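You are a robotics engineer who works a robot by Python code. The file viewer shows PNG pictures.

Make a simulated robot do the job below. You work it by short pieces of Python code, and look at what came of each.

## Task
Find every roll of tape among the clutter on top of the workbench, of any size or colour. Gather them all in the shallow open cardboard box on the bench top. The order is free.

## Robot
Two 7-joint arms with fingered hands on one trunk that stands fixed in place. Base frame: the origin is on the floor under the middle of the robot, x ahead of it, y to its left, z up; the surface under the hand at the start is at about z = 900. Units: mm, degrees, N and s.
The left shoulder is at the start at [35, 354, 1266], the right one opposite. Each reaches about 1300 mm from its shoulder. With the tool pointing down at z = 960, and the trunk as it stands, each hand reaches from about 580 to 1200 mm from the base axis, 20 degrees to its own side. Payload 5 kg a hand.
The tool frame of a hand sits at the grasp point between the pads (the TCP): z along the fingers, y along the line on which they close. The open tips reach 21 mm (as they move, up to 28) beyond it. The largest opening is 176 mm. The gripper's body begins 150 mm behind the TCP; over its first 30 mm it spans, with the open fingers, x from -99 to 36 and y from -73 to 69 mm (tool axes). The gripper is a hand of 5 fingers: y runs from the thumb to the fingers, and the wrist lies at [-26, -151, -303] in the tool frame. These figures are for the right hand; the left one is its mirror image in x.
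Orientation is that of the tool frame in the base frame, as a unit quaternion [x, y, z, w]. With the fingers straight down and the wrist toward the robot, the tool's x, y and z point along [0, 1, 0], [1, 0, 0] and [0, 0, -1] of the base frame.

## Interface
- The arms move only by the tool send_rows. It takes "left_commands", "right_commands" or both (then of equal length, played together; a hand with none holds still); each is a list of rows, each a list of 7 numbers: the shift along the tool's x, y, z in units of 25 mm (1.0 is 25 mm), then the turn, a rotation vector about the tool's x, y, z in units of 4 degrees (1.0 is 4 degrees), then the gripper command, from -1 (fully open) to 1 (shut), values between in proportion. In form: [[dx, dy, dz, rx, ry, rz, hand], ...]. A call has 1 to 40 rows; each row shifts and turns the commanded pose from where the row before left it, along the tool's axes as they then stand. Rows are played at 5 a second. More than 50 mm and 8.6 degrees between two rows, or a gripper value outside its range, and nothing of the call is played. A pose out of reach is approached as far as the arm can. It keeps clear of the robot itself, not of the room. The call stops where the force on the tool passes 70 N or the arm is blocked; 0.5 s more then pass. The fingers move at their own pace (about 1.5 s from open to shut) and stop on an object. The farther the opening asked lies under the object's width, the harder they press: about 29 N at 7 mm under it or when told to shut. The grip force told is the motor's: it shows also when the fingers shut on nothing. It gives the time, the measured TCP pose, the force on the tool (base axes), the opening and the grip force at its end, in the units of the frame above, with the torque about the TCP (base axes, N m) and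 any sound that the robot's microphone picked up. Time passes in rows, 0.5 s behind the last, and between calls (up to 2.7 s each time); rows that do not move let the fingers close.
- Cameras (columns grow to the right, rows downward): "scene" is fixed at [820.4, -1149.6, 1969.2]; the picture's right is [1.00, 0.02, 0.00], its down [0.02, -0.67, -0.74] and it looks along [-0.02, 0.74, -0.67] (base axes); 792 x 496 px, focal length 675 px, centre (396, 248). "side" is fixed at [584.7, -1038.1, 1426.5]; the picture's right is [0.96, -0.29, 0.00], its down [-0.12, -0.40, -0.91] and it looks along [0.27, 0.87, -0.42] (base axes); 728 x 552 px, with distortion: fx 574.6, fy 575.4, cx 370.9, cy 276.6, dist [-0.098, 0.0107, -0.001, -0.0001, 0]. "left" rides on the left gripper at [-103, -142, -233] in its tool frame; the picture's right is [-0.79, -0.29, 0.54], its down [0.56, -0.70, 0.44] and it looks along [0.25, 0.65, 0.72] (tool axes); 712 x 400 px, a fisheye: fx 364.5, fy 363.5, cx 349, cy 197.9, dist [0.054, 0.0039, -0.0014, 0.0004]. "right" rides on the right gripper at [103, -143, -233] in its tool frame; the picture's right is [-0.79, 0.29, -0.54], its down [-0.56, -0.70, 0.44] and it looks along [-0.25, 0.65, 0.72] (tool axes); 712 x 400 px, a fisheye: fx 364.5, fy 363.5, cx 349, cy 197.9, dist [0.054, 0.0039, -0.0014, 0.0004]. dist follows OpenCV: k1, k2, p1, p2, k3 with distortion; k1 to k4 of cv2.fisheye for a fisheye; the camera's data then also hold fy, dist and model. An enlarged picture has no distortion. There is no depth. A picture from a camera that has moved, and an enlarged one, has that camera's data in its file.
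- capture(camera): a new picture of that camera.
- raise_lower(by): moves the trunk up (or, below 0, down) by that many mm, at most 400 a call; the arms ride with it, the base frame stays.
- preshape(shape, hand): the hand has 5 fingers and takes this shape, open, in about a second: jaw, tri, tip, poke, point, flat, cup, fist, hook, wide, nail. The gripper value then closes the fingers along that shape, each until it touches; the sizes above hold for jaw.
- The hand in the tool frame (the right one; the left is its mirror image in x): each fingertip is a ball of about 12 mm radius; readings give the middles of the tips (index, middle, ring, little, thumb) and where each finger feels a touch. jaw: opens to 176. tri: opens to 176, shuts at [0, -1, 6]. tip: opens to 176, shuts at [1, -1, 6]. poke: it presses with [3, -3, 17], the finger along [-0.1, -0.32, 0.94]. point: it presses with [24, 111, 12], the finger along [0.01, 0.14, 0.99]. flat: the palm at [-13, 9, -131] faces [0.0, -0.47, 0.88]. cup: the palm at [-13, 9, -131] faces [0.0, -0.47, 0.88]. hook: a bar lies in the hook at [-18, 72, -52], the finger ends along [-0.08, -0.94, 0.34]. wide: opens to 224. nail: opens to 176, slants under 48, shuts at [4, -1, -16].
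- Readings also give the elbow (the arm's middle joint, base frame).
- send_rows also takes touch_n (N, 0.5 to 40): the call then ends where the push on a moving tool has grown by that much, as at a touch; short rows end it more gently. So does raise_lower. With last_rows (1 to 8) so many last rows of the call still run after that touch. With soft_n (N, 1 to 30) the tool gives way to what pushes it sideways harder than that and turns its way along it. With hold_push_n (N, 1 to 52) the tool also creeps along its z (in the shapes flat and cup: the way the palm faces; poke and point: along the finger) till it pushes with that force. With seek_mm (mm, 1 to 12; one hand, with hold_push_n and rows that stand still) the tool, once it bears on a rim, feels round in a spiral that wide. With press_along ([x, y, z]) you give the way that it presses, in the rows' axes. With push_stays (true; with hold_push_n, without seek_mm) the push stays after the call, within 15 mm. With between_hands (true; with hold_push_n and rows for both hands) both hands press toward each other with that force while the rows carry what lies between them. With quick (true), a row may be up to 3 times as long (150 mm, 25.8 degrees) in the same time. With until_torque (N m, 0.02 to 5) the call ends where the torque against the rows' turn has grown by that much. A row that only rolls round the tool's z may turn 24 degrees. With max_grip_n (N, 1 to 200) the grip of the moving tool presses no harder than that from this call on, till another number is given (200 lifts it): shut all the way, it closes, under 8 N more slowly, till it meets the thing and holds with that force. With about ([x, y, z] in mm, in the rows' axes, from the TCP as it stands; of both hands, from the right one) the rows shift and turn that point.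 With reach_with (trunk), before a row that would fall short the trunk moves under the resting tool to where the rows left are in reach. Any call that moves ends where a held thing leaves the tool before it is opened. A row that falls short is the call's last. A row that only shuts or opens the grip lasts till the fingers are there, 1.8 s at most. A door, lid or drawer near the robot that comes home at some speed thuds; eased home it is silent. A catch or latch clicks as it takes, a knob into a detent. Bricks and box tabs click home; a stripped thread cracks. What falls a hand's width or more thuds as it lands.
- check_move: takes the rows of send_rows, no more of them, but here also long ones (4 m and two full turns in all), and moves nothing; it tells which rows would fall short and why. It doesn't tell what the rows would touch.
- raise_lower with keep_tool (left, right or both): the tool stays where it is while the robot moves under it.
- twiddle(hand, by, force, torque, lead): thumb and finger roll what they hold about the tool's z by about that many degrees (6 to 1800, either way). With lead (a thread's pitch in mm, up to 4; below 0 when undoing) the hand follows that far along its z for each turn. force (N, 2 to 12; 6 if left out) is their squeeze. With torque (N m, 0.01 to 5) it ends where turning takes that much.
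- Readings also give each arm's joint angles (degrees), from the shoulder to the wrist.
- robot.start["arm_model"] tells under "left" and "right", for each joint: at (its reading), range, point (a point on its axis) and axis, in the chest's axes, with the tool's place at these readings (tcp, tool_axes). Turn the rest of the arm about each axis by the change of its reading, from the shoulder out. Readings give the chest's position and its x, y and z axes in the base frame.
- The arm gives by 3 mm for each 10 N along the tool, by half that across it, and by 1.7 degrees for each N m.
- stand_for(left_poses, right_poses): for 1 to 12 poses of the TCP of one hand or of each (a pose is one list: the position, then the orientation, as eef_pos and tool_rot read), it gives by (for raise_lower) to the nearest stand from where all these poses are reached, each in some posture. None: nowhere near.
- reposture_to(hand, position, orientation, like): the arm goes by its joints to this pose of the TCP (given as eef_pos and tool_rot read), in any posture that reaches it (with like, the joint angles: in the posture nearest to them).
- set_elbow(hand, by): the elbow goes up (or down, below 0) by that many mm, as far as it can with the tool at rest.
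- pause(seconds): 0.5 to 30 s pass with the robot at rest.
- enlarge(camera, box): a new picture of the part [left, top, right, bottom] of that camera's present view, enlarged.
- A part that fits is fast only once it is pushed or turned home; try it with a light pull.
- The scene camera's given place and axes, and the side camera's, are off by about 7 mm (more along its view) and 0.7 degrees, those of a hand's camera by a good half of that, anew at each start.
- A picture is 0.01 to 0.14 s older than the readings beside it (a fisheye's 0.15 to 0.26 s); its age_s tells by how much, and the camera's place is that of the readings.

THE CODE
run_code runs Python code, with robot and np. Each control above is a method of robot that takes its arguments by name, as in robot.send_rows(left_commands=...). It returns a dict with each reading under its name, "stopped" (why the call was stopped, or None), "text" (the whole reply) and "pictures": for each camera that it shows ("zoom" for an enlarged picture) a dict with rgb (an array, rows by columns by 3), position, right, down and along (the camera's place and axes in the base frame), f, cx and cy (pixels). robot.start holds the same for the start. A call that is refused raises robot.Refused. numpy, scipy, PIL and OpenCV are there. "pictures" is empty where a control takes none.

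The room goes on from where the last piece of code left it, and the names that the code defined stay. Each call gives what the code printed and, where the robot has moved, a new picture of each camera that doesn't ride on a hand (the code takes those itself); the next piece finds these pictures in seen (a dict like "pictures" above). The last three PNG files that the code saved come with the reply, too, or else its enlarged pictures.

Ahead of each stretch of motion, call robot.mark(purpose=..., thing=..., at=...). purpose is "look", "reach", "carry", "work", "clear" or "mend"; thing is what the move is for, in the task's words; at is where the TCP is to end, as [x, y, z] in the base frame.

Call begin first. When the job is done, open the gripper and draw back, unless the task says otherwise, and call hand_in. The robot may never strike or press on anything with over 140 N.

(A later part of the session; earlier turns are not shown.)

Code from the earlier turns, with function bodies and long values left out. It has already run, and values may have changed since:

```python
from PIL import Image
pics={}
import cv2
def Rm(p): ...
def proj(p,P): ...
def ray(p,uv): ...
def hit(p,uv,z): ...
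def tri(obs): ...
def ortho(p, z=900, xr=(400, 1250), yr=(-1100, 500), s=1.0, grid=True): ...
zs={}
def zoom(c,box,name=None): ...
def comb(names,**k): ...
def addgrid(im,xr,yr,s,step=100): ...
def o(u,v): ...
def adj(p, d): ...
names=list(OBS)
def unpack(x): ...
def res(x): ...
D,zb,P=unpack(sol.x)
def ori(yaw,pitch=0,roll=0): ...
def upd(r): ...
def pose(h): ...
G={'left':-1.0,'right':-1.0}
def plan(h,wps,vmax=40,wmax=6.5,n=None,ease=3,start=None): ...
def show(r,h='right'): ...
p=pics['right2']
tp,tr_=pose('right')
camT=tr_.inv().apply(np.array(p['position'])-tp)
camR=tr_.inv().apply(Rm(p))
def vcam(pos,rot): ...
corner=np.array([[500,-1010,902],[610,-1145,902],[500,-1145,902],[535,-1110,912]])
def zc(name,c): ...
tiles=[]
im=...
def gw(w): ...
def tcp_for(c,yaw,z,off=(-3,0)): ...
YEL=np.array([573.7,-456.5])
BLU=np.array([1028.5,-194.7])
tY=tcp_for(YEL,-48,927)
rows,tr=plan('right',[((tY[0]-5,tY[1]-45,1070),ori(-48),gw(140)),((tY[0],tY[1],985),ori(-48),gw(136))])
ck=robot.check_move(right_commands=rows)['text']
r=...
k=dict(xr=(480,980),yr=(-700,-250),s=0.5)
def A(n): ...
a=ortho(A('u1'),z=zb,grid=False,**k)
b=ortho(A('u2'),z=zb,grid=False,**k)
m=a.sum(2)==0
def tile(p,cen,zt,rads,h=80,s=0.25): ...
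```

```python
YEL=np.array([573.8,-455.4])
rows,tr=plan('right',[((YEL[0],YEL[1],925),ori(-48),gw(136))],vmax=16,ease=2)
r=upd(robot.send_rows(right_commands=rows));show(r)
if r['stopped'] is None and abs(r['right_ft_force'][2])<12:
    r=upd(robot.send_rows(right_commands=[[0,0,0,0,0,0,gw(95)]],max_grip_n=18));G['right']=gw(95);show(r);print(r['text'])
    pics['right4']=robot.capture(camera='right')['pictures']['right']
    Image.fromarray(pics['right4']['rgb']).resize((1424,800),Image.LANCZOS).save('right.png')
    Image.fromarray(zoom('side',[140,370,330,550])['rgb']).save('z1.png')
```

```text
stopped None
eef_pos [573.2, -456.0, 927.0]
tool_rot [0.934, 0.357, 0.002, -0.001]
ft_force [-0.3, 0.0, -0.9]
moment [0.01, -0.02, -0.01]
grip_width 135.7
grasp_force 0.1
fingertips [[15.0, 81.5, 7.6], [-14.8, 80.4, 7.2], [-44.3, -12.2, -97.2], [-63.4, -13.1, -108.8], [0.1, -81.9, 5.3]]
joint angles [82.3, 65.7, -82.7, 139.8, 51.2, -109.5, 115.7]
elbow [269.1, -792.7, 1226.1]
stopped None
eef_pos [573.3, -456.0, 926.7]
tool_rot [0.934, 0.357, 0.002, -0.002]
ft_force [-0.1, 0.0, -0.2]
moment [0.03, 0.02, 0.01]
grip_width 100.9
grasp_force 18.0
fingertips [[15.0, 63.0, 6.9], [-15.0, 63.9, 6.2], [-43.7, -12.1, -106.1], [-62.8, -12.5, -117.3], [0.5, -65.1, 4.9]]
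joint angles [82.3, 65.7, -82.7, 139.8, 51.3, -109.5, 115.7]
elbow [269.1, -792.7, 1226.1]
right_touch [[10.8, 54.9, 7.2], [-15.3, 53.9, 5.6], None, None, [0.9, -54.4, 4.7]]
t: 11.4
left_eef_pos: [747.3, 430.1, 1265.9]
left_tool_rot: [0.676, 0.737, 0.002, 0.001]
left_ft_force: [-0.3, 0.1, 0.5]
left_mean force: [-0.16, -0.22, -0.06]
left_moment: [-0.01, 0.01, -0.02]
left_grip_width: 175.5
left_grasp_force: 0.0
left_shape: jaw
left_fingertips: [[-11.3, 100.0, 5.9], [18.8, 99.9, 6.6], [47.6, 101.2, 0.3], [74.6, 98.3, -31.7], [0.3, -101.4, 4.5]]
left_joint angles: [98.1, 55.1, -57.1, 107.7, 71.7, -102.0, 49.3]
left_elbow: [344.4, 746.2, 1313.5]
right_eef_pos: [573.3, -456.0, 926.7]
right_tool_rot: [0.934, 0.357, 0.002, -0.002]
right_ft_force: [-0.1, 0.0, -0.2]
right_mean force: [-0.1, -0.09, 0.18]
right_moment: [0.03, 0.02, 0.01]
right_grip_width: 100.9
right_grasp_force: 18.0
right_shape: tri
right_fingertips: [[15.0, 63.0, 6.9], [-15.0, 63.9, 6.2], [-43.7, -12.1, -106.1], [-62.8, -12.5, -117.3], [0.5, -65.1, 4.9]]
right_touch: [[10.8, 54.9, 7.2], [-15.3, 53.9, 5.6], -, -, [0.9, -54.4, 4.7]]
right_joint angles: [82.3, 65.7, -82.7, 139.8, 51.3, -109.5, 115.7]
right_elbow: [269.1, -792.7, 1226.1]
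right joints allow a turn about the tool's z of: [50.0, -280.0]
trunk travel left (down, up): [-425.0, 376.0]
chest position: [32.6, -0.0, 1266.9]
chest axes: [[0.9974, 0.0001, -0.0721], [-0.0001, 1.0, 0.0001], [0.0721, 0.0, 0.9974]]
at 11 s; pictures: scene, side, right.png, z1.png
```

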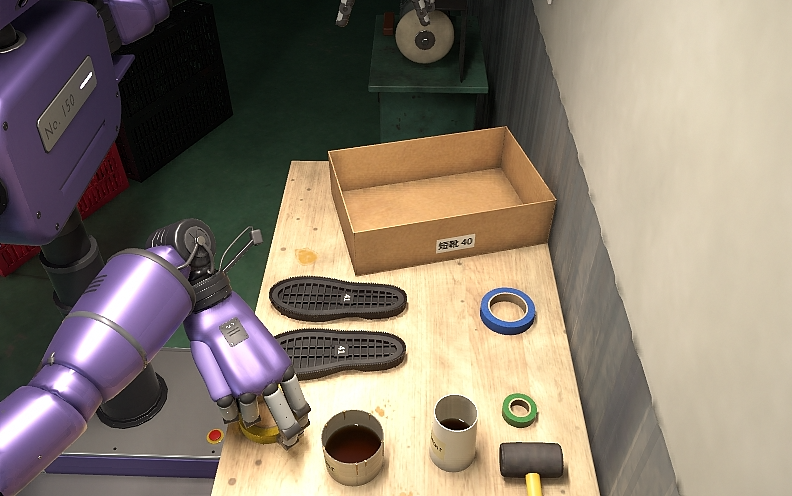

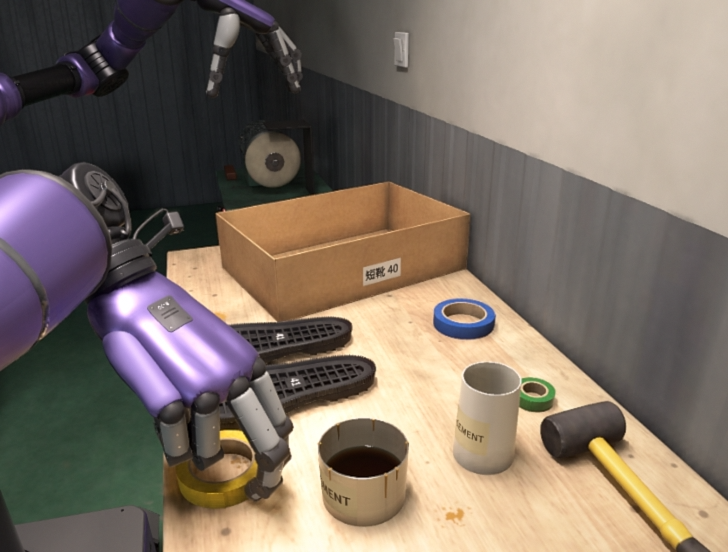

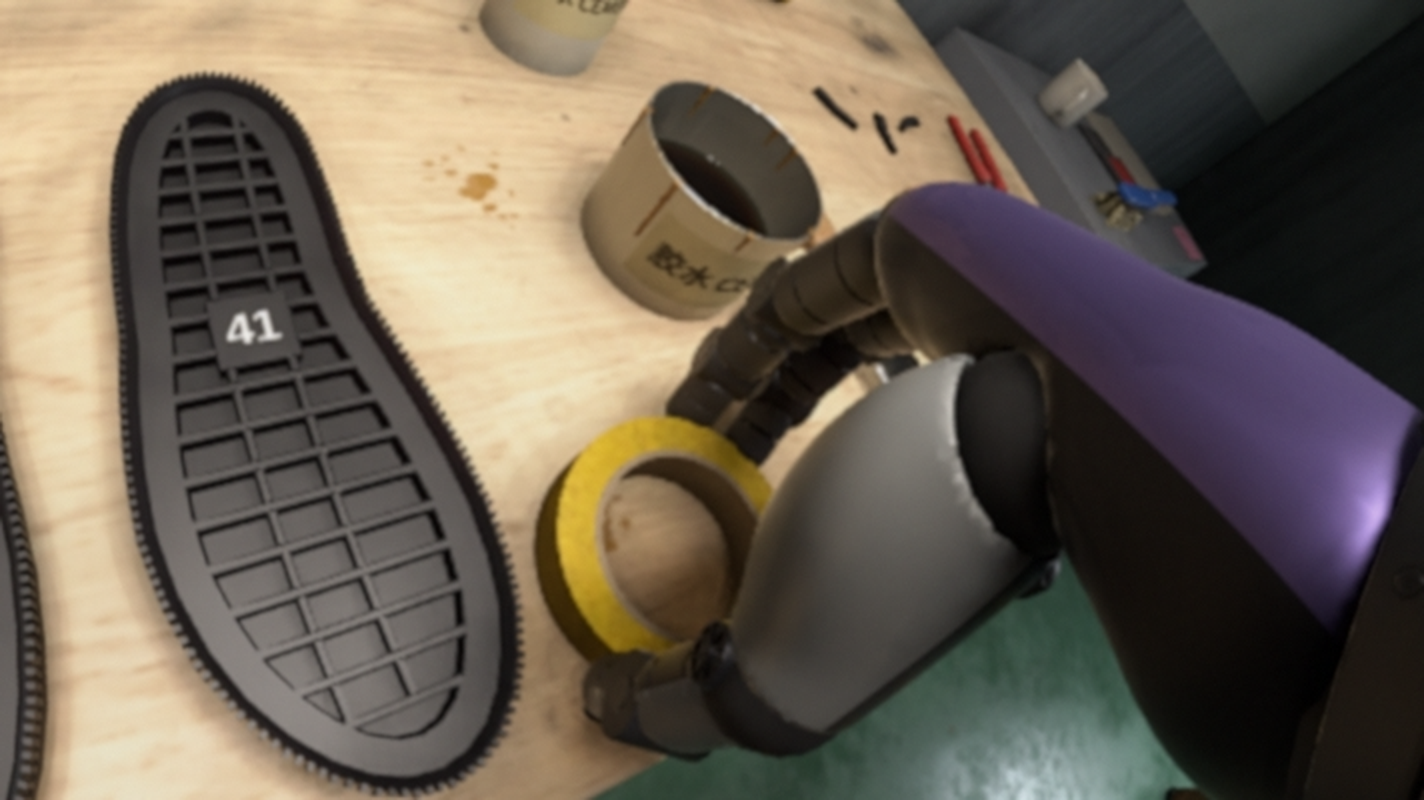

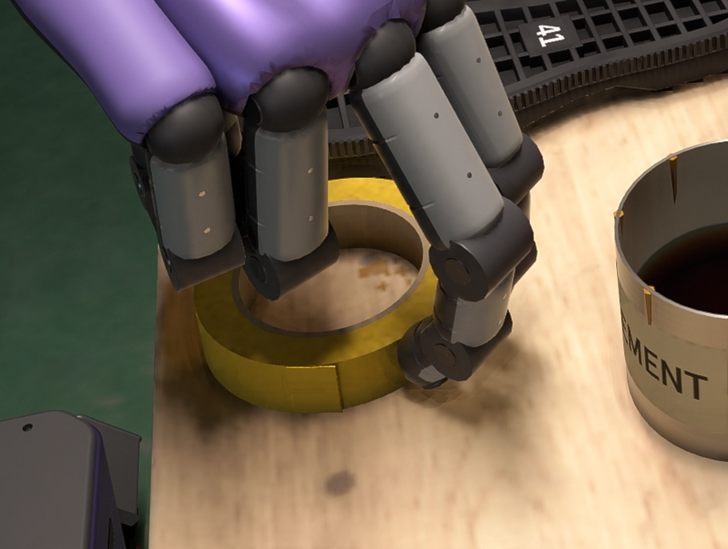

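```python
BC=np.array([[703.3,-89.0],[1144.2,33.6],[1061.7,330.5],[623.1,205.8]])
bu=(BC[1]-BC[0]+BC[2]-BC[3]);bu/=np.linalg.norm(bu);bv=np.array([-bu[1],bu[0]])
print('box yaw',np.degrees(np.arctan2(bu[1],bu[0])),np.linalg.norm(BC[1]-BC[0]),np.linalg.norm(BC[3]-BC[0]))
def inbox(u,v): return BC[0]+u*bu+v*bv
pY=inbox(135,222);pB=inbox(310,222);pG=inbox(215,100)
print(pY,pB,pG)
mid=(590,-440,1115)
print(np.round(proj(vcam(mid,ori(-27)),corner)))
G['right']=gw(70)
robot.mark(purpose='carry',thing='yellow roll of tape',at=[round(pY[0]),round(pY[1]),930])
rows,tr=plan('right',[((574,-456,985),ori(-46),gw(70)),(mid,ori(-27),gw(70))],vmax=28,wmax=5)
ck=robot.check_move(right_commands=rows)['text'];print(len(rows),ck)
if 'every row is in reach' in ck:
    r=upd(robot.send_rows(right_commands=rows));show(r)
    pics['right5']=robot.capture(camera='right')['pictures']['right']
    im=pics['right5']['rgb'].copy()
    cv2.polylines(im,[proj(pics['right5'],corner)[:3].astype(np.int32)],True,(255,0,0),1)
    Image.fromarray(im).resize((1424,800),Image.LANCZOS).save('right.png')
    Image.fromarray(zoom('right',[460,270,590,400])['rgb']).save('z1.png')
```

```text
box yaw 15.70505327003318 457.6282006170512 305.5144513766902
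[773.16801551 161.25479098] [941.63489394 208.62472735] [883.20505843  65.46413807]
[[521. 353.]
 [539. 303.]
 [549. 346.]
 [543. 333.]]
10 every row is in reach
right fingertips at the last pose, as now bent (base frame): [[653.0, -454.0, 1107.0], [641.0, -481.0, 1108.0], [560.0, -472.0, 1220.0], [551.0, -490.0, 1231.0], [533.0, -409.0, 1109.0]]
stopped None
eef_pos [589.3, -438.6, 1114.9]
tool_rot [0.85, 0.526, 0.0, -0.001]
ft_force [-0.2, 0.5, -1.1]
moment [-0.04, -0.01, 0.01]
grip_width 100.2
grasp_force 18.2
fingertips [[15.0, 63.0, 6.9], [-15.7, 64.1, 7.1], [-42.9, -7.8, -113.8], [-64.6, -10.2, -122.7], [0.5, -65.1, 4.9]]
joint angles [97.9, 68.1, -70.6, 137.0, 69.9, -106.1, 87.5]
elbow [251.0, -805.2, 1294.9]
right_touch [[11.6, 53.7, 7.2], [-14.9, 53.7, 6.1], None, None, [1.4, -53.3, 4.8]]
at 14 s; pictures: scene, side, right.png, z1.png
```

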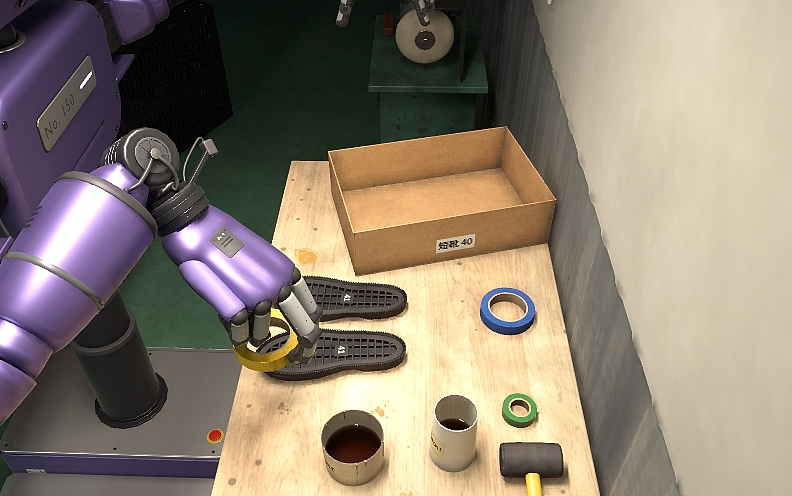

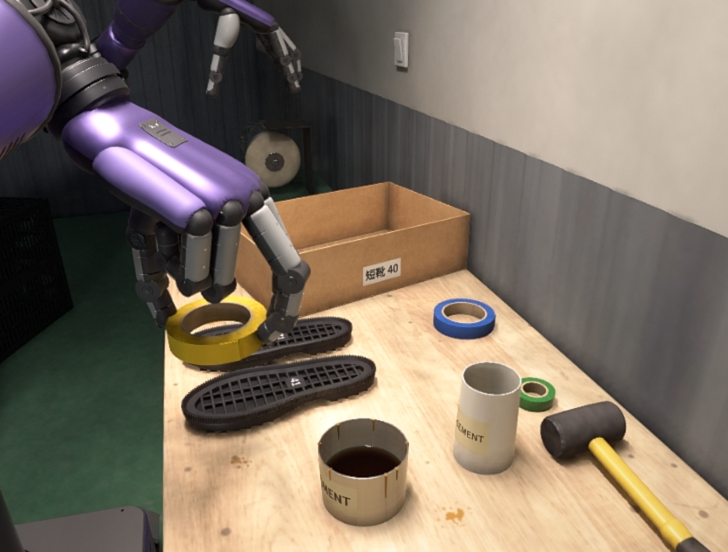

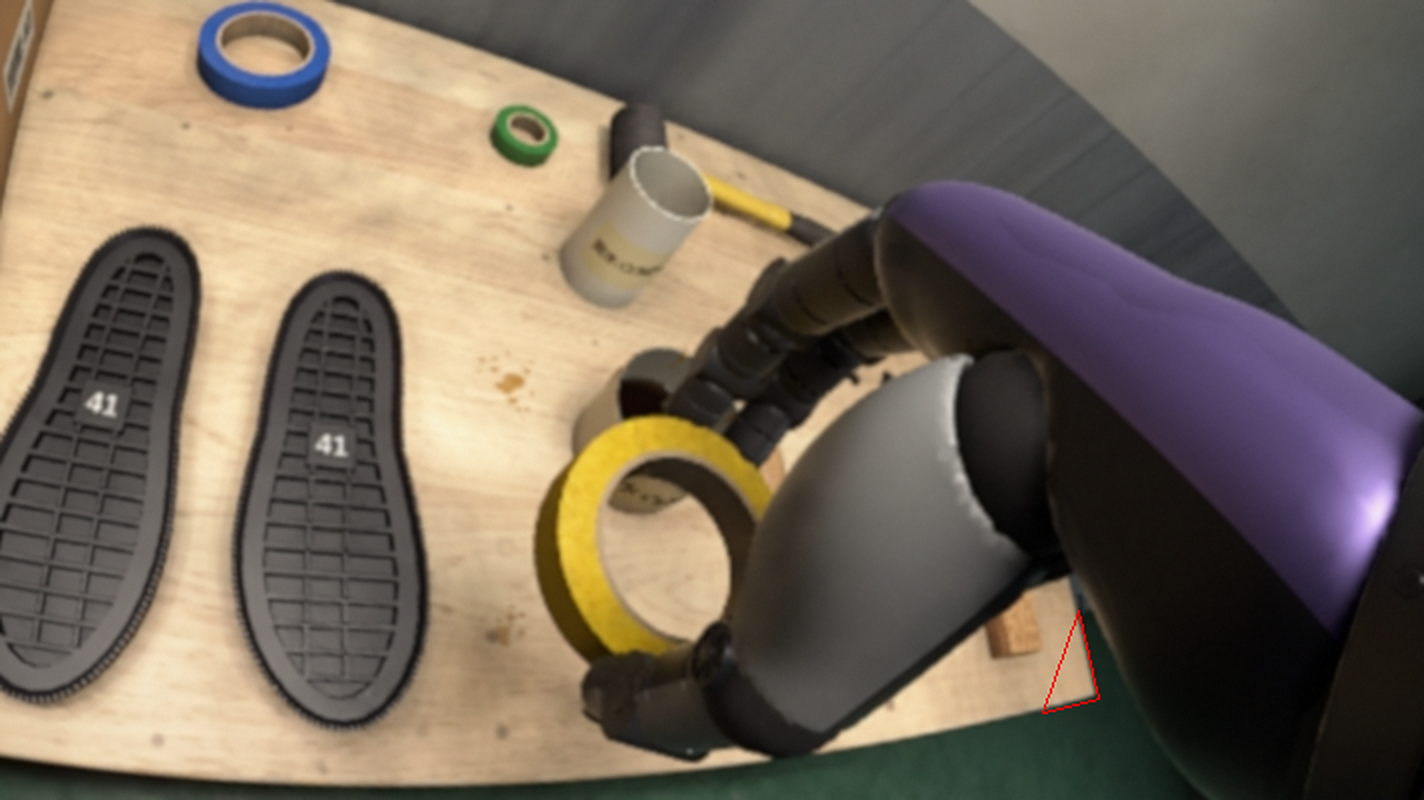

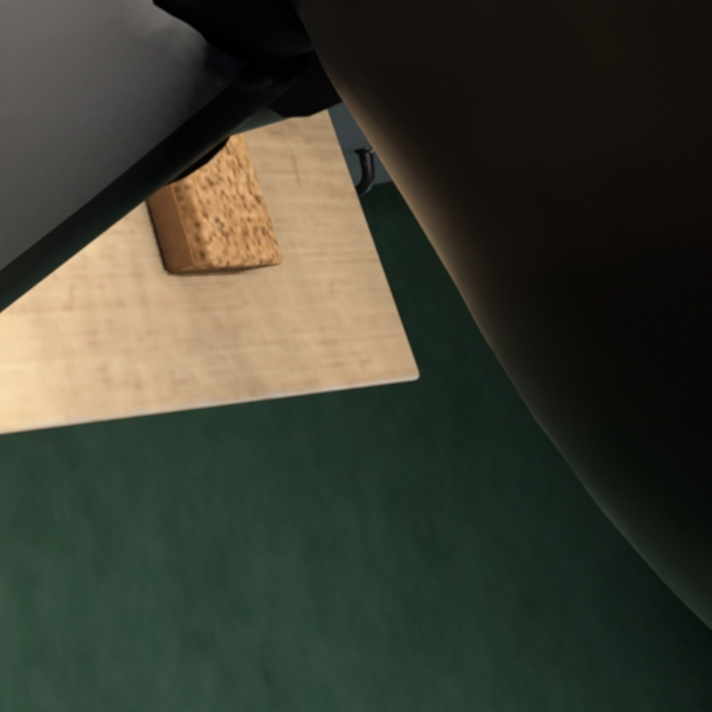

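```python
pY=inbox(148,218);pB=inbox(305,140);pG=inbox(160,112)
robot.mark(purpose='carry',thing='yellow roll of tape',at=[round(pY[0]),round(pY[1]),930])
g=G['right']
rows,tr=plan('right',[((pY[0]-30,pY[1]-130,1105),ori(8),g),((pY[0]-2,pY[1]-10,1050),ori(15),g),((pY[0],pY[1],940),ori(15),g)],vmax=38,wmax=5)
print(np.round(tr))
ck=robot.check_move(right_commands=rows)['text'];print(len(rows),ck)
if 'every row is in reach' in ck:
    r=upd(robot.send_rows(right_commands=rows));show(r)
    if r['stopped'] is None:
        r=upd(robot.send_rows(right_commands=[[0,0,3/25,0,0,0,g]]*6,touch_n=2.5));show(r)
    pics['right6']=robot.capture(camera='right')['pictures']['right']
    Image.fromarray(pics['right6']['rgb']).resize((1424,800),Image.LANCZOS).save('right.png')
```

```text
[[ 5.940e+02 -4.290e+02  1.115e+03]
 [ 6.020e+02 -4.100e+02  1.115e+03]
 [ 6.140e+02 -3.810e+02  1.115e+03]
 [ 6.280e+02 -3.470e+02  1.115e+03]
 [ 6.420e+02 -3.130e+02  1.114e+03]
 [ 6.560e+02 -2.790e+02  1.114e+03]
 [ 6.690e+02 -2.450e+02  1.114e+03]
 [ 6.810e+02 -2.100e+02  1.113e+03]
 [ 6.930e+02 -1.750e+02  1.112e+03]
 [ 7.050e+02 -1.410e+02  1.111e+03]
 [ 7.160e+02 -1.060e+02  1.110e+03]
 [ 7.270e+02 -7.100e+01  1.109e+03]
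 [ 7.380e+02 -3.600e+01  1.108e+03]
 [ 7.480e+02 -1.000e+00  1.107e+03]
 [ 7.580e+02  3.500e+01  1.105e+03]
 [ 7.670e+02  7.000e+01  1.098e+03]
 [ 7.740e+02  1.040e+02  1.087e+03]
 [ 7.810e+02  1.350e+02  1.069e+03]
 [ 7.850e+02  1.530e+02  1.039e+03]
 [ 7.860e+02  1.580e+02  1.003e+03]
 [ 7.870e+02  1.600e+02  9.710e+02]
 [ 7.870e+02  1.610e+02  9.500e+02]
 [ 7.870e+02  1.610e+02  9.400e+02]]
23 every row is in reach
right fingertips at the last pose, as now bent (base frame): [[847.0, 190.0, 931.0], [856.0, 161.0, 931.0], [793.0, 116.0, 1052.0], [797.0, 94.0, 1061.0], [727.0, 144.0, 933.0]]
stopped stopped in row 23 (right hand): the held thing left the tool; the commanded pose is now the measured one
eef_pos [788.1, 159.5, 979.9]
tool_rot [0.61, 0.793, -0.006, 0.002]
ft_force [-1.6, 0.8, -0.5]
moment [-0.12, -0.25, -0.04]
grip_width 64.0
grasp_force 17.9
fingertips [[15.6, 44.7, 7.5], [-14.9, 45.1, 5.7], [-44.2, -12.2, -100.0], [-64.3, -13.8, -111.3], [0.9, -39.6, 3.9]]
joint angles [90.5, 3.8, -84.1, 86.2, 52.1, -81.5, 68.0]
elbow [532.5, -349.4, 1250.0]
at 19 s; pictures: scene, side, right.png
```

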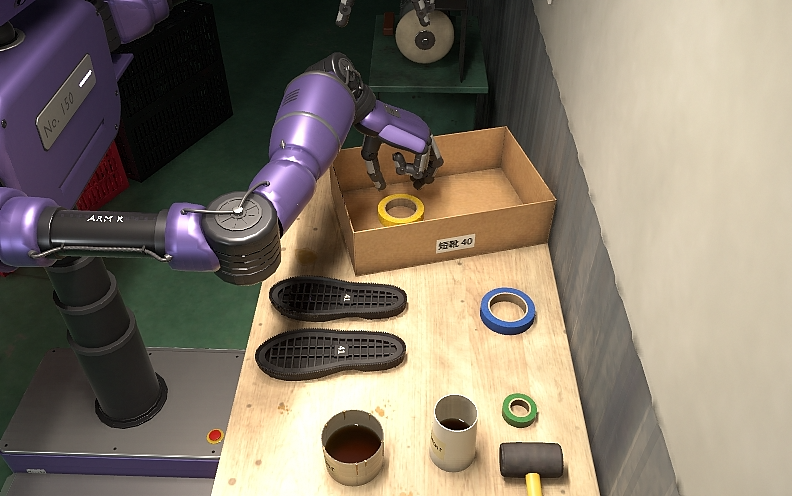

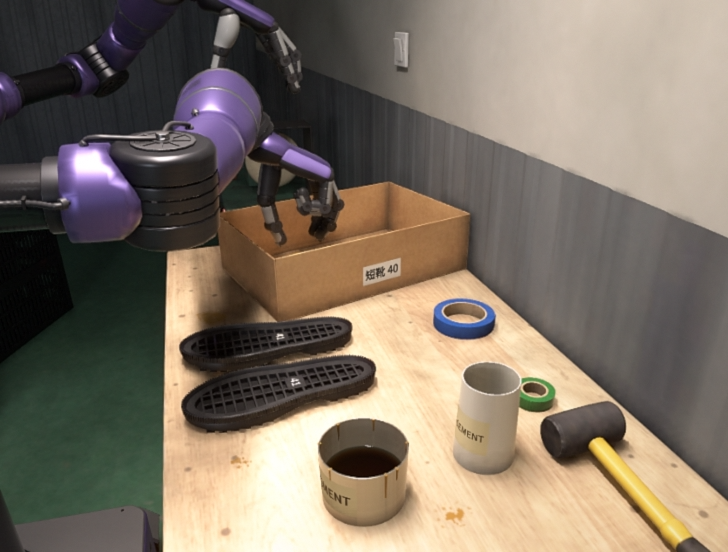

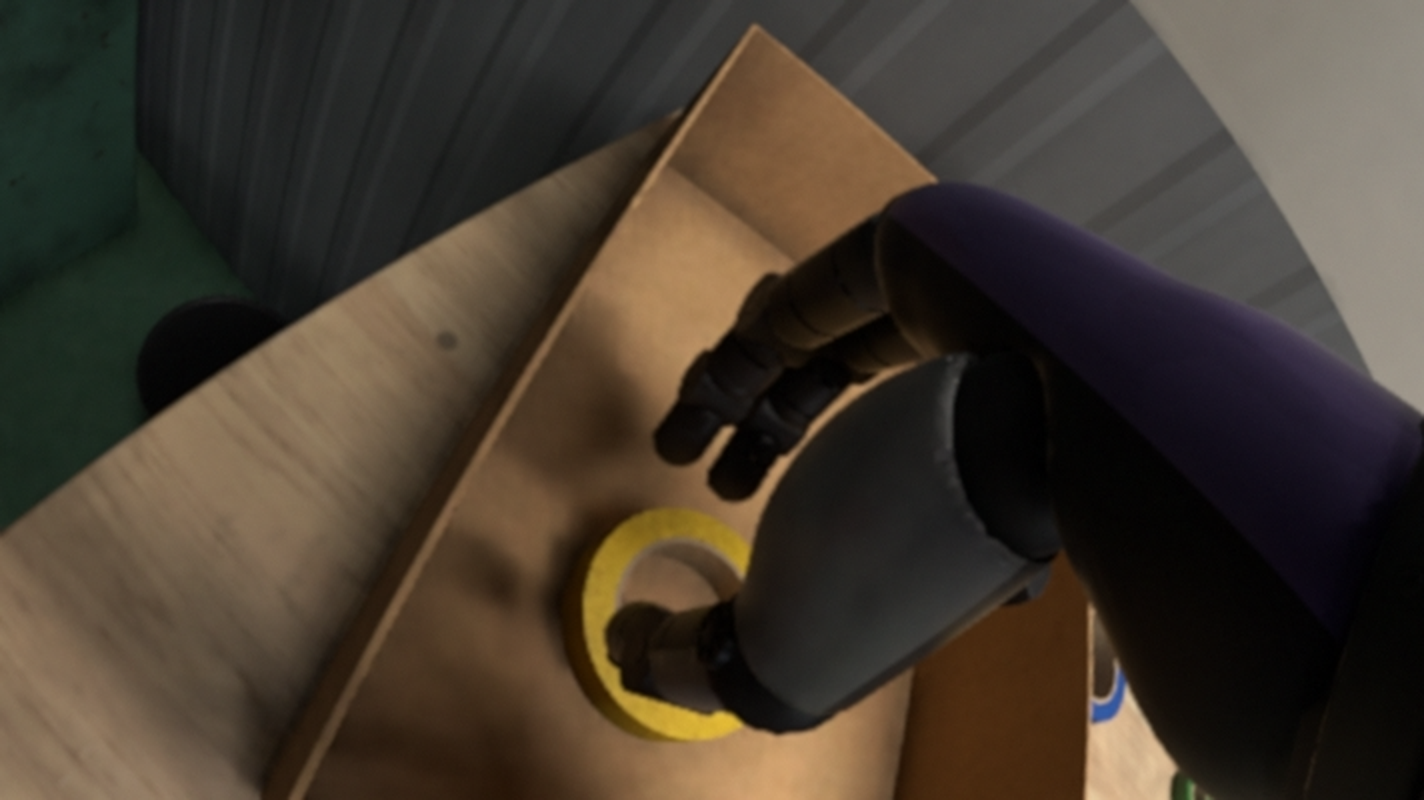

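```python
print(r['text'])
s=zoom('scene',[320,110,570,290],'s3');Image.fromarray(s['rgb']).save('z1.png')
k=dict(xr=(580,1180),yr=(-150,400),s=0.75)
a=ortho(adj(s,D['scene']),z=929,grid=False,**k)
Image.fromarray(addgrid(a,**k)).save('z2.png')
d=np.abs(seen['scene']['rgb'].astype(int)-pics['scene']['rgb'].astype(int)).sum(2)
Image.fromarray(np.clip(d*2,0,255).astype(np.uint8)).resize((1584,992)).save('z3.png')
```

```text
t: 18.8
left_eef_pos: [746.5, 430.3, 1266.5]
left_tool_rot: [0.676, 0.737, 0.003, 0.002]
left_ft_force: [-1.2, 0.2, 1.6]
left_moment: [0.02, -0.24, 0.01]
left_grip_width: 175.5
left_grasp_force: 0.0
left_shape: jaw
left_fingertips: [[-11.3, 100.0, 5.9], [18.8, 99.9, 6.6], [47.6, 101.2, 0.3], [74.6, 98.3, -31.7], [0.3, -101.4, 4.5]]
left_joint angles: [96.6, 54.9, -55.9, 108.1, 71.0, -102.3, 49.3]
left_elbow: [344.9, 745.5, 1312.5]
right_eef_pos: [788.1, 159.5, 979.9]
right_tool_rot: [0.61, 0.793, -0.006, 0.002]
right_ft_force: [-1.6, 0.8, -0.5]
right_moment: [-0.12, -0.25, -0.04]
right_grip_width: 64.0
right_grasp_force: 17.9
right_shape: tri
right_fingertips: [[15.6, 44.7, 7.5], [-14.9, 45.1, 5.7], [-44.2, -12.2, -100.0], [-64.3, -13.8, -111.3], [0.9, -39.6, 3.9]]
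right_joint angles: [90.5, 3.8, -84.1, 86.2, 52.1, -81.5, 68.0]
right_elbow: [532.5, -349.4, 1250.0]
right joints allow a turn about the tool's z of: [70.0, -110.0]
trunk travel left (down, up): [-429.0, 372.0]
chest position: [30.3, -0.5, 1270.8]
chest axes: [[0.9976, 0.0001, -0.0692], [-0.0001, 1.0, -0.0002], [0.0692, 0.0002, 0.9976]]
heard: thud
stopped in row 23 (right hand): the held thing left the tool; the commanded pose is now the measured one
at 19 s; pictures: z1.png, z2.png, z3.png
```

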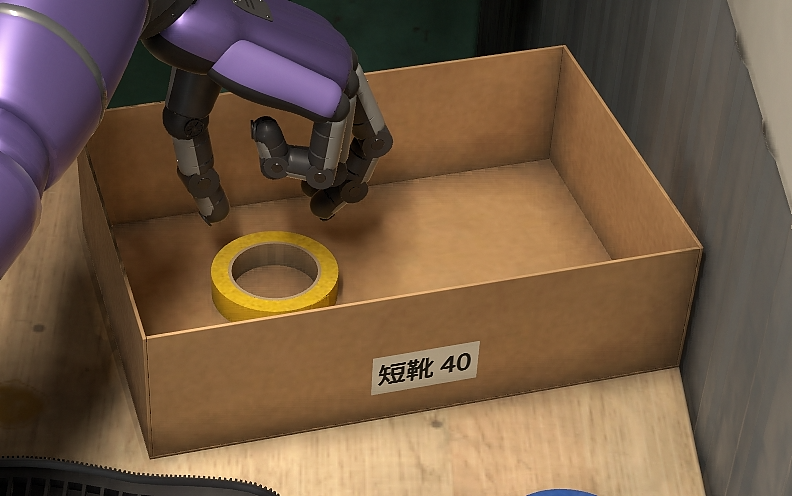

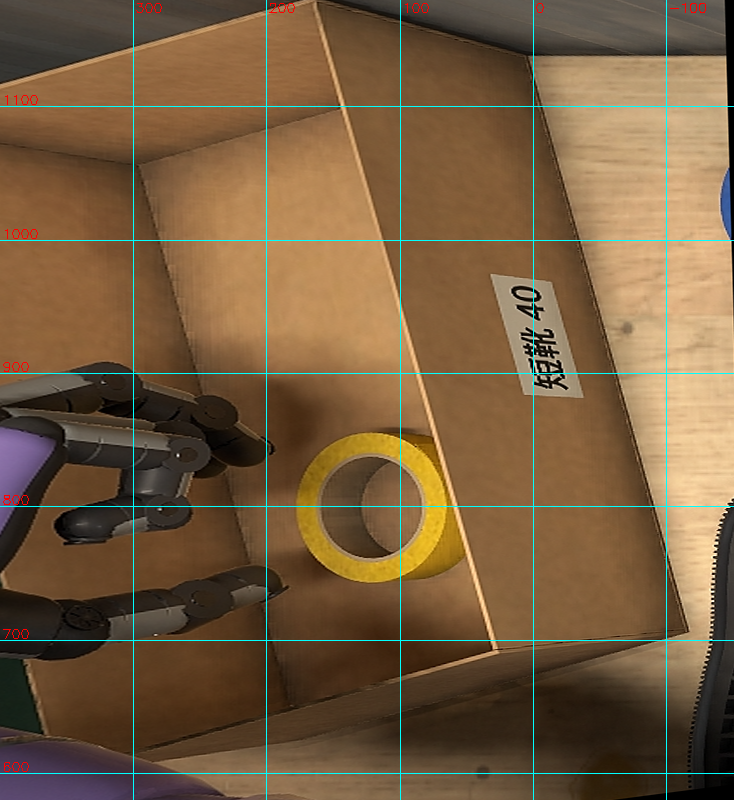

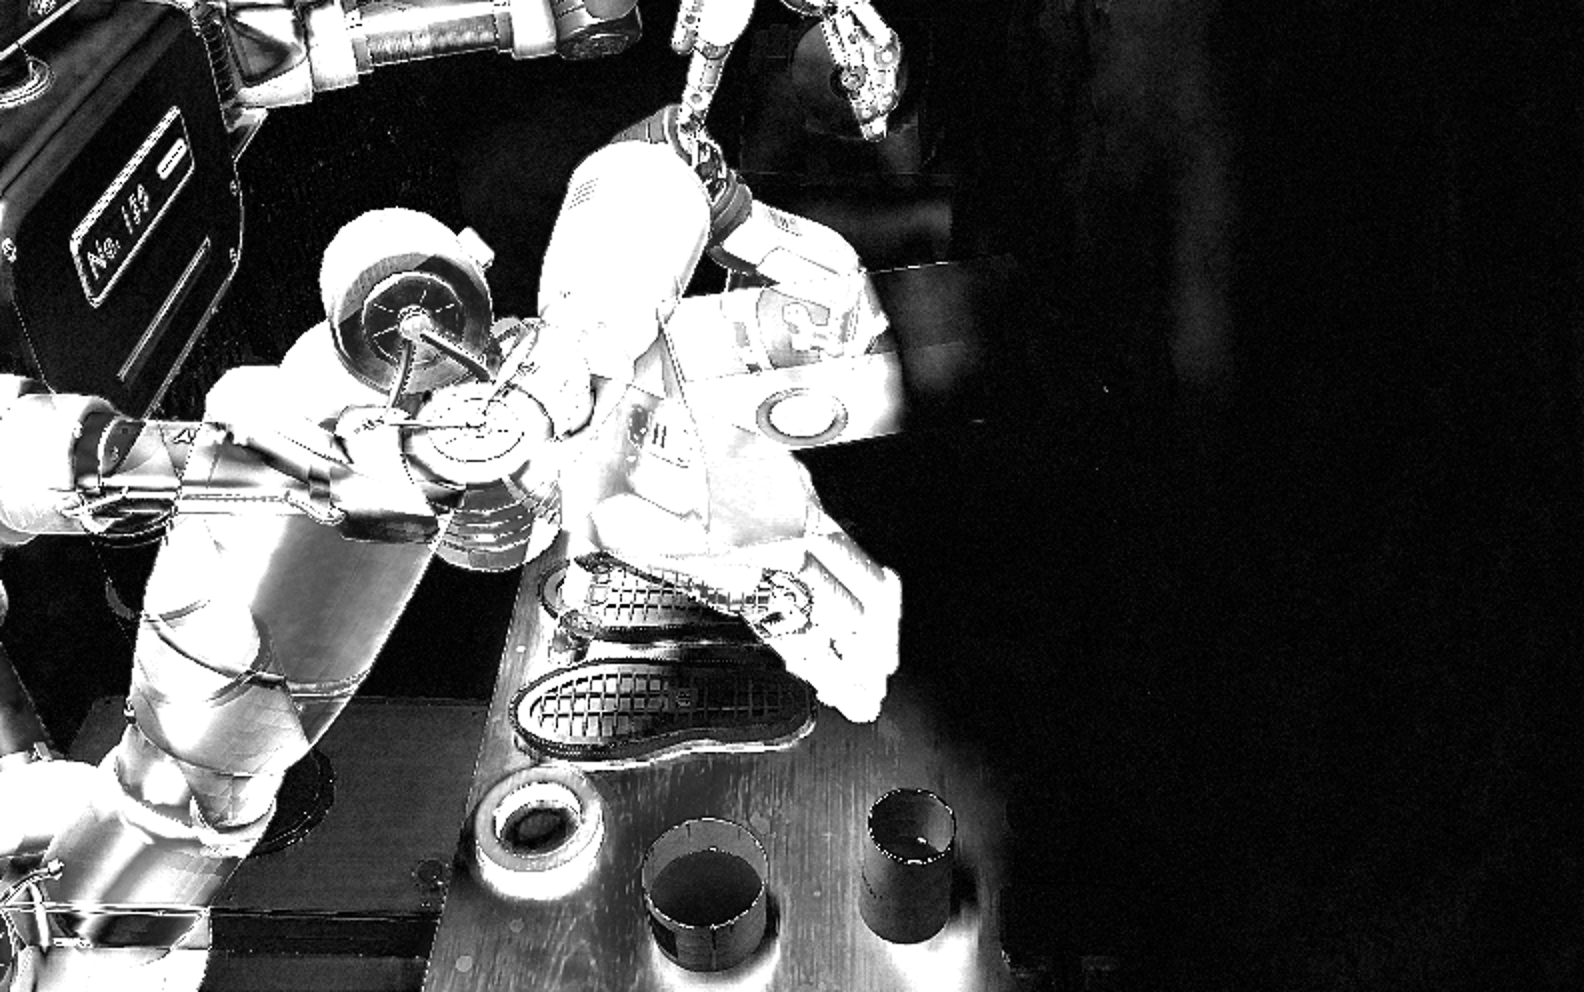

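```python
def ym(im):
    h=cv2.cvtColor(im,cv2.COLOR_RGB2HSV);return ((h[...,0]>18)&(h[...,0]<34)&(h[...,1]>150)).astype(np.uint8)
crop=lambda im:cv2.resize(im[190:350,250:410],(640,640),interpolation=cv2.INTER_CUBIC)
a=crop(pics['right4']['rgb']);b=crop(pics['right5']['rgb'])
c=np.stack([ym(a)*255,ym(b)*255,ym(b)*255],2).astype(np.uint8)
Image.fromarray(np.hstack([a,b,c])).save('z1.png')
```

```text
at 19 s; pictures: z1.png
```

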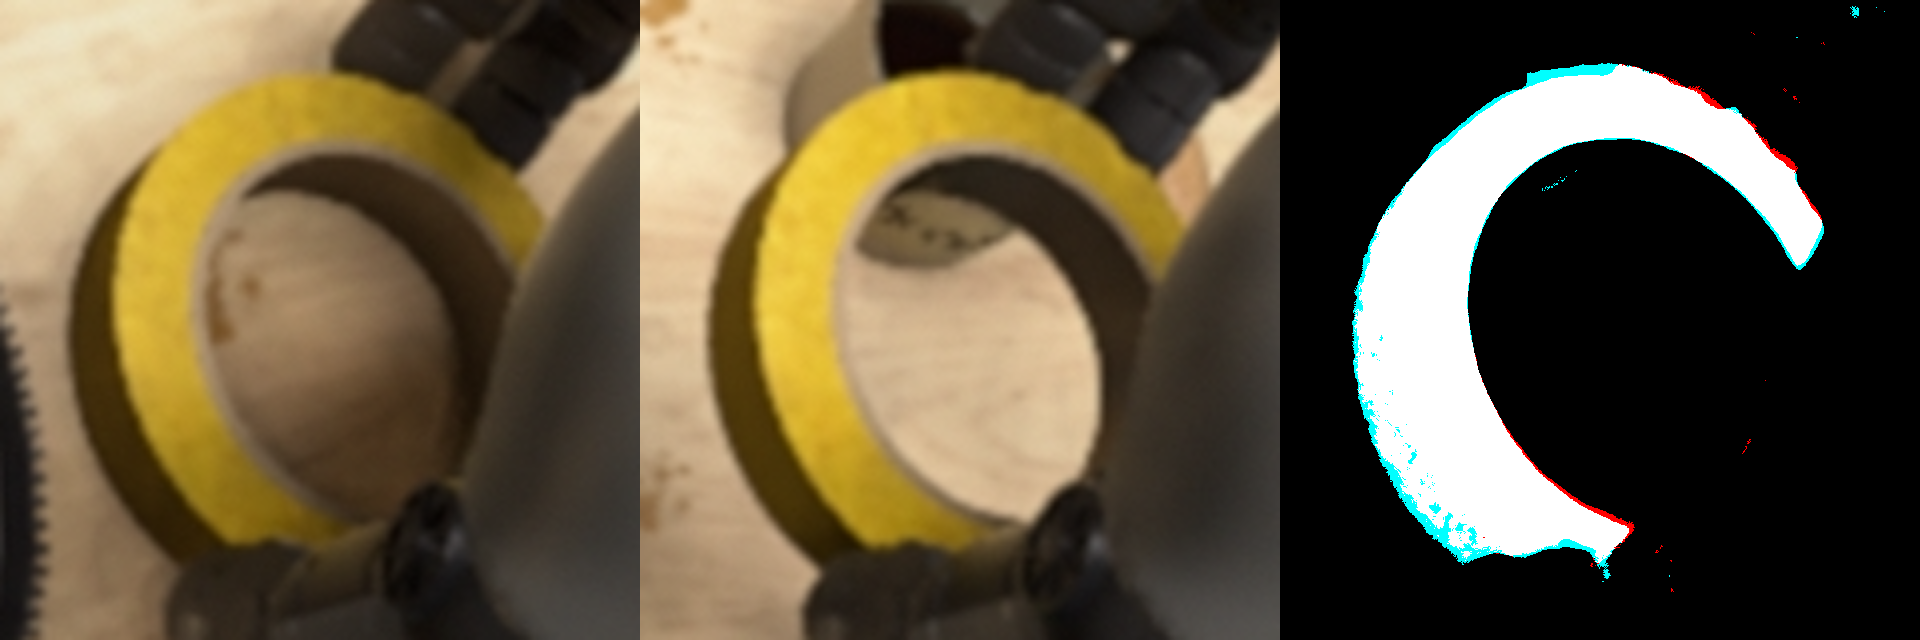

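```python
r=upd(robot.pause(seconds=0.5)) if False else None
robot.mark(purpose='reach',thing='blue roll of tape',at=[1028,-195,921])
rows,tr=plan('right',[((800,135,1065),ori(12),gw(85)),((900,-20,1095),ori(-8),gw(115)),((1010,-170,1065),ori(-29),gw(136)),((BLU[0],BLU[1],957),ori(-30),gw(136))],vmax=36,wmax=5)
print(np.round(tr).astype(int).tolist())
ck=robot.check_move(right_commands=rows)['text'];print(len(rows),ck)
if 'every row is in reach' in ck:
    r=upd(robot.send_rows(right_commands=rows));G['right']=rows[-1][-1];show(r)
    p7=zoom('right',[190,120,450,380],'b1');Image.fromarray(p7['rgb']).save('z1.png')
    Image.fromarray(tile(A('b1'),BLU,927.3,[56,38])).save('z2.png')
```

```text
[[788, 159, 990], [789, 156, 1009], [793, 149, 1037], [800, 134, 1065], [815, 110, 1077], [832, 82, 1084], [851, 53, 1089], [869, 25, 1093], [888, -3, 1095], [908, -31, 1095], [927, -59, 1093], [947, -86, 1090], [967, -113, 1086], [987, -140, 1079], [1006, -164, 1069], [1018, -180, 1047], [1024, -189, 1015], [1027, -193, 986], [1028, -194, 967], [1028, -195, 957]]
20 every row is in reach
right fingertips at the last pose, as now bent (base frame): [[1079.0, -206.0, 950.0], [1063.0, -233.0, 950.0], [997.0, -227.0, 1056.0], [985.0, -243.0, 1066.0], [988.0, -172.0, 952.0]]
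stopped None
eef_pos [1030.5, -196.4, 956.4]
tool_rot [0.867, 0.498, 0.002, 0.001]
ft_force [0.5, 0.2, -0.1]
moment [-0.02, -0.02, 0.02]
grip_width 139.1
grasp_force 0.1
fingertips [[14.7, 81.1, 6.6], [-15.2, 80.3, 6.8], [-43.2, -13.3, -97.0], [-64.7, -14.1, -107.7], [0.3, -81.6, 5.5]]
joint angles [90.3, 15.6, -84.2, 62.6, 48.2, -84.1, 78.0]
elbow [526.5, -451.2, 1250.9]
at 25 s; pictures: scene, side, z1.png, z2.png
```

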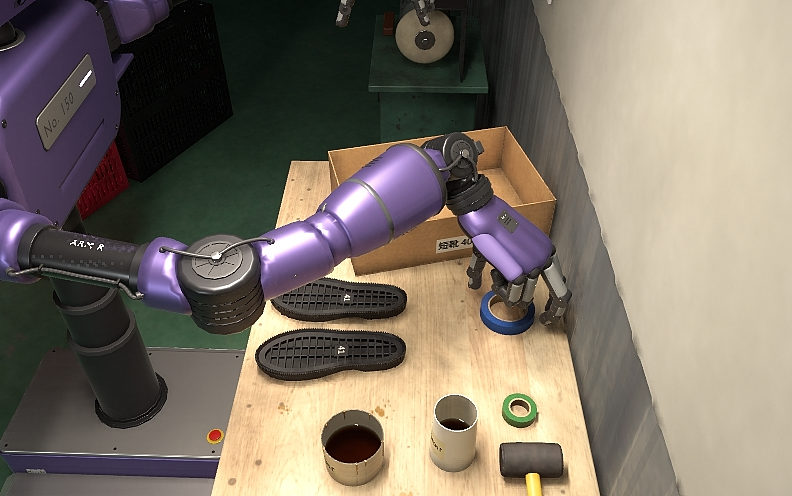

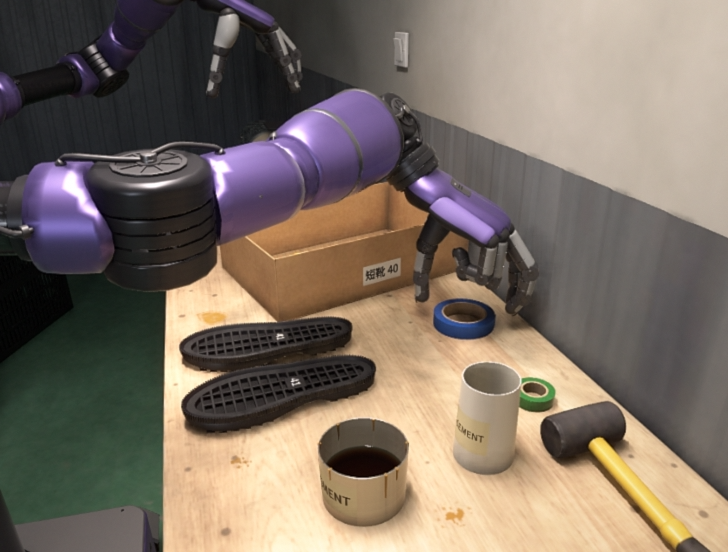

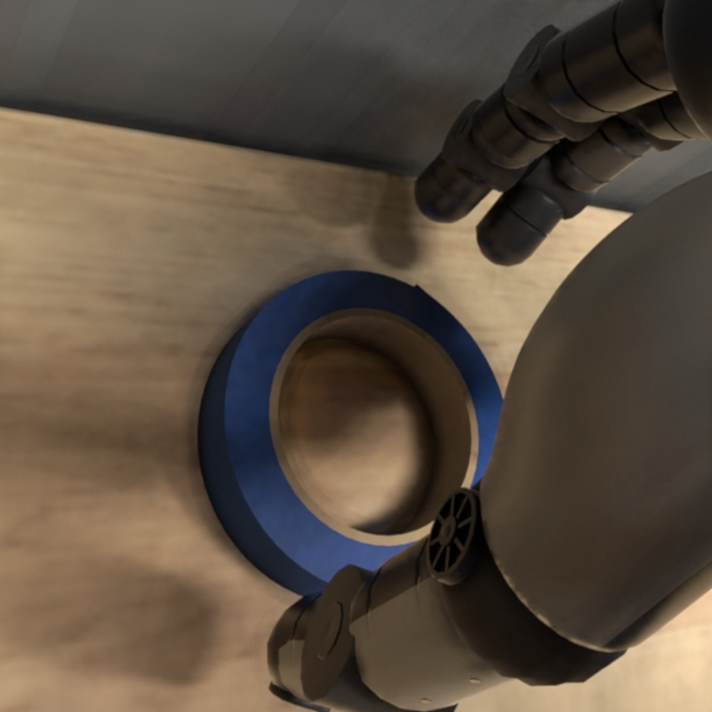

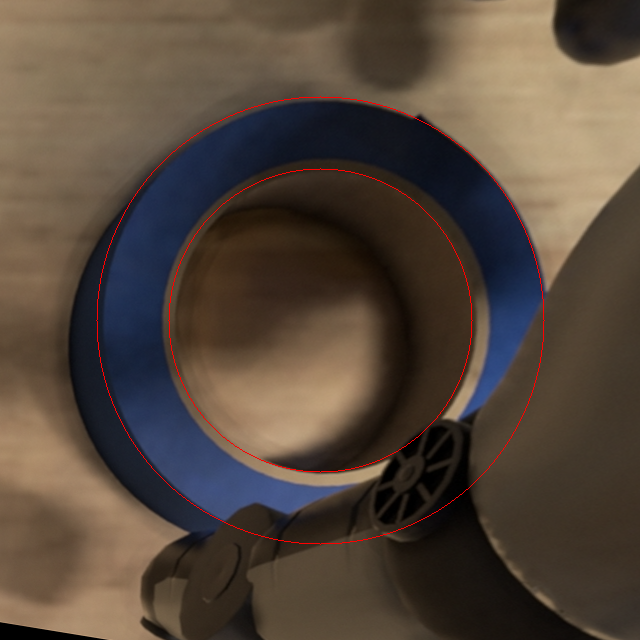

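```python
BLU=np.array([1027.8,-196.0])
p0,r0=pose('right');g=G['right']
def steps(pts,rot,g):
    p,r_=pose('right');out=[]
    for q in pts:
        q=np.array(q,float)
        out.append([*map(float,r_.inv().apply(q-p)/25),*map(float,np.degrees((r_.inv()*rot).as_rotvec())/4),g]);p,r_=q,rot
    return out
pts=[(BLU[0]+(p0[0]-BLU[0])*max(0,1-(i+1)/3),BLU[1],z) for i,z in enumerate([952,947,942,937,932,928,925,922.5,920,917.5,915,912.5])]
r=upd(robot.send_rows(right_commands=steps(pts,ori(-30),g),touch_n=3));show(r)
Image.fromarray(zoom('side',[400,230,560,360])['rgb']).save('z1.png')
```

```text
stopped stopped in row 11 (right hand): the force on the tool changed by as much as was asked; the commanded pose now lies on the row's line, as far along as the tool got
eef_pos [1028.1, -195.6, 920.4]
tool_rot [0.866, 0.501, 0.001, 0.004]
ft_force [-0.1, -0.3, 1.5]
moment [-0.12, -0.11, -0.01]
grip_width 139.3
grasp_force 0.2
fingertips [[14.7, 81.1, 6.6], [-15.1, 80.4, 6.6], [-43.2, -13.3, -97.0], [-64.7, -14.1, -107.7], [0.3, -81.6, 5.5]]
joint angles [88.5, 15.7, -85.5, 62.9, 47.2, -82.4, 79.3]
elbow [524.2, -455.6, 1232.8]
right_touch [None, [-22.8, 81.1, 21.4], None, None, None]
at 27 s; pictures: scene, side, z1.png
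```

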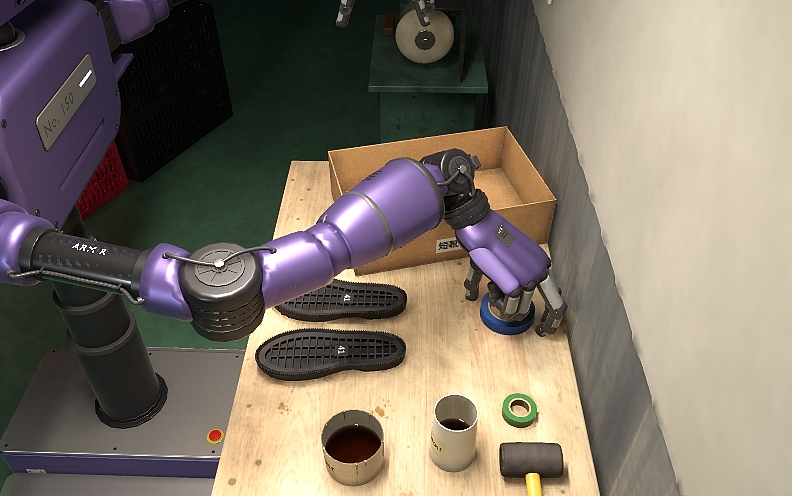

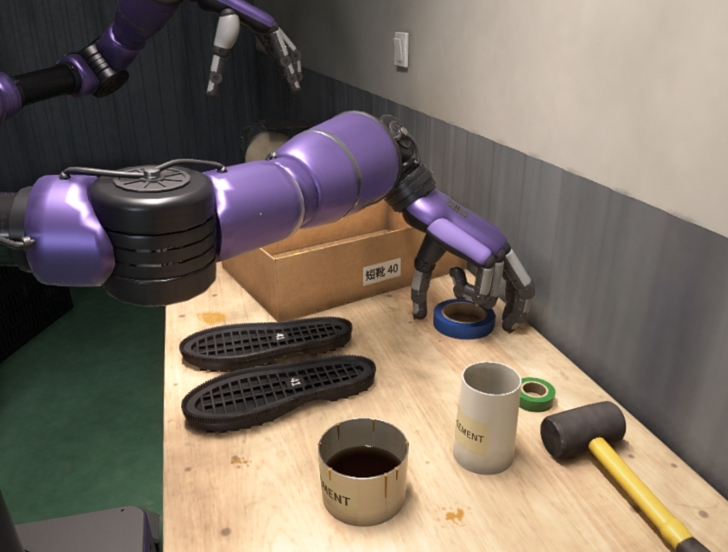

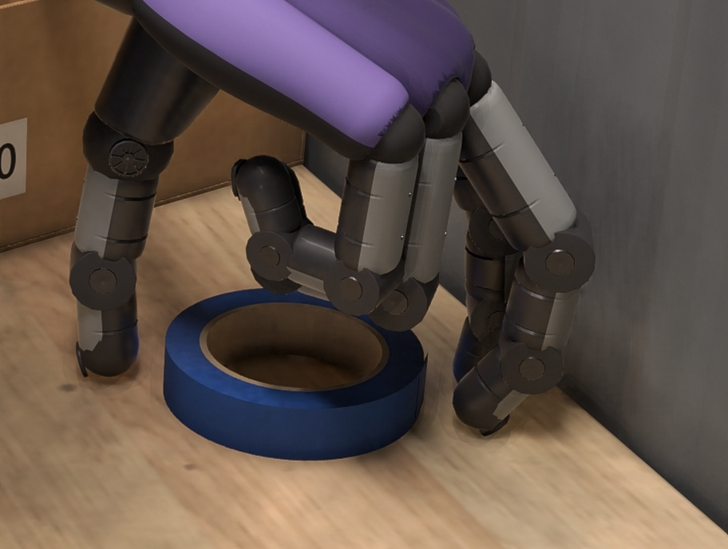

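```python
pB=inbox(315,210)
r=upd(robot.send_rows(right_commands=[[0,0,-0.4/25,0,0,0,gw(136)],[0,0,0,0,0,0,gw(90)]][1:],max_grip_n=16));G['right']=gw(90);show(r)
pics['right8']=robot.capture(camera='right')['pictures']['right']
g=G['right']
wB=[((1027,-193,975),ori(-29),g),((1005,-140,1075),ori(-18),g),((975,20,1090),ori(2),g),((pB[0]+3,pB[1]-25,1050),ori(12),g),((pB[0],pB[1],934),ori(13),g)]
rows,tr=plan('right',wB,vmax=32,wmax=4)
print(np.round(tr).astype(int).tolist())
ck=robot.check_move(right_commands=rows)['text'];print(len(rows),ck)
Image.fromarray(zoom('side',[400,230,560,360])['rgb']).save('z1.png')
```

```text
stopped None
eef_pos [1028.3, -196.1, 920.7]
tool_rot [0.865, 0.501, -0.001, 0.002]
ft_force [-0.1, -0.3, 1.0]
moment [0.04, 0.02, 0.02]
grip_width 100.7
grasp_force 15.9
fingertips [[15.2, 59.8, 7.3], [-15.1, 60.9, 7.3], [-44.5, -11.1, -111.3], [-64.6, -10.4, -120.2], [0.2, -66.8, 5.2]]
joint angles [88.5, 15.7, -85.4, 62.9, 47.3, -82.4, 79.1]
elbow [524.2, -455.6, 1232.8]
right_touch [[12.1, 50.8, 6.5], [-13.0, 51.9, 7.5], None, None, [-2.1, -55.8, 5.3]]
[[1028, -196, 929], [1028, -195, 947], [1027, -193, 973], [1024, -187, 1003], [1019, -176, 1031], [1013, -161, 1057], [1005, -139, 1075], [999, -116, 1080], [993, -86, 1084], [987, -56, 1087], [982, -26, 1089], [978, 4, 1090], [973, 35, 1090], [968, 65, 1087], [964, 95, 1081], [959, 125, 1074], [955, 153, 1064], [952, 177, 1045], [951, 188, 1017], [950, 194, 986], [950, 197, 960], [950, 198, 943], [950, 198, 934]]
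23 every row is in reach
right fingertips at the last pose, as now bent (base frame): [[1004.0, 227.0, 931.0], [1012.0, 198.0, 930.0], [948.0, 153.0, 1048.0], [953.0, 133.0, 1057.0], [884.0, 184.0, 932.0]]
at 29 s; pictures: scene, side, z1.png
```

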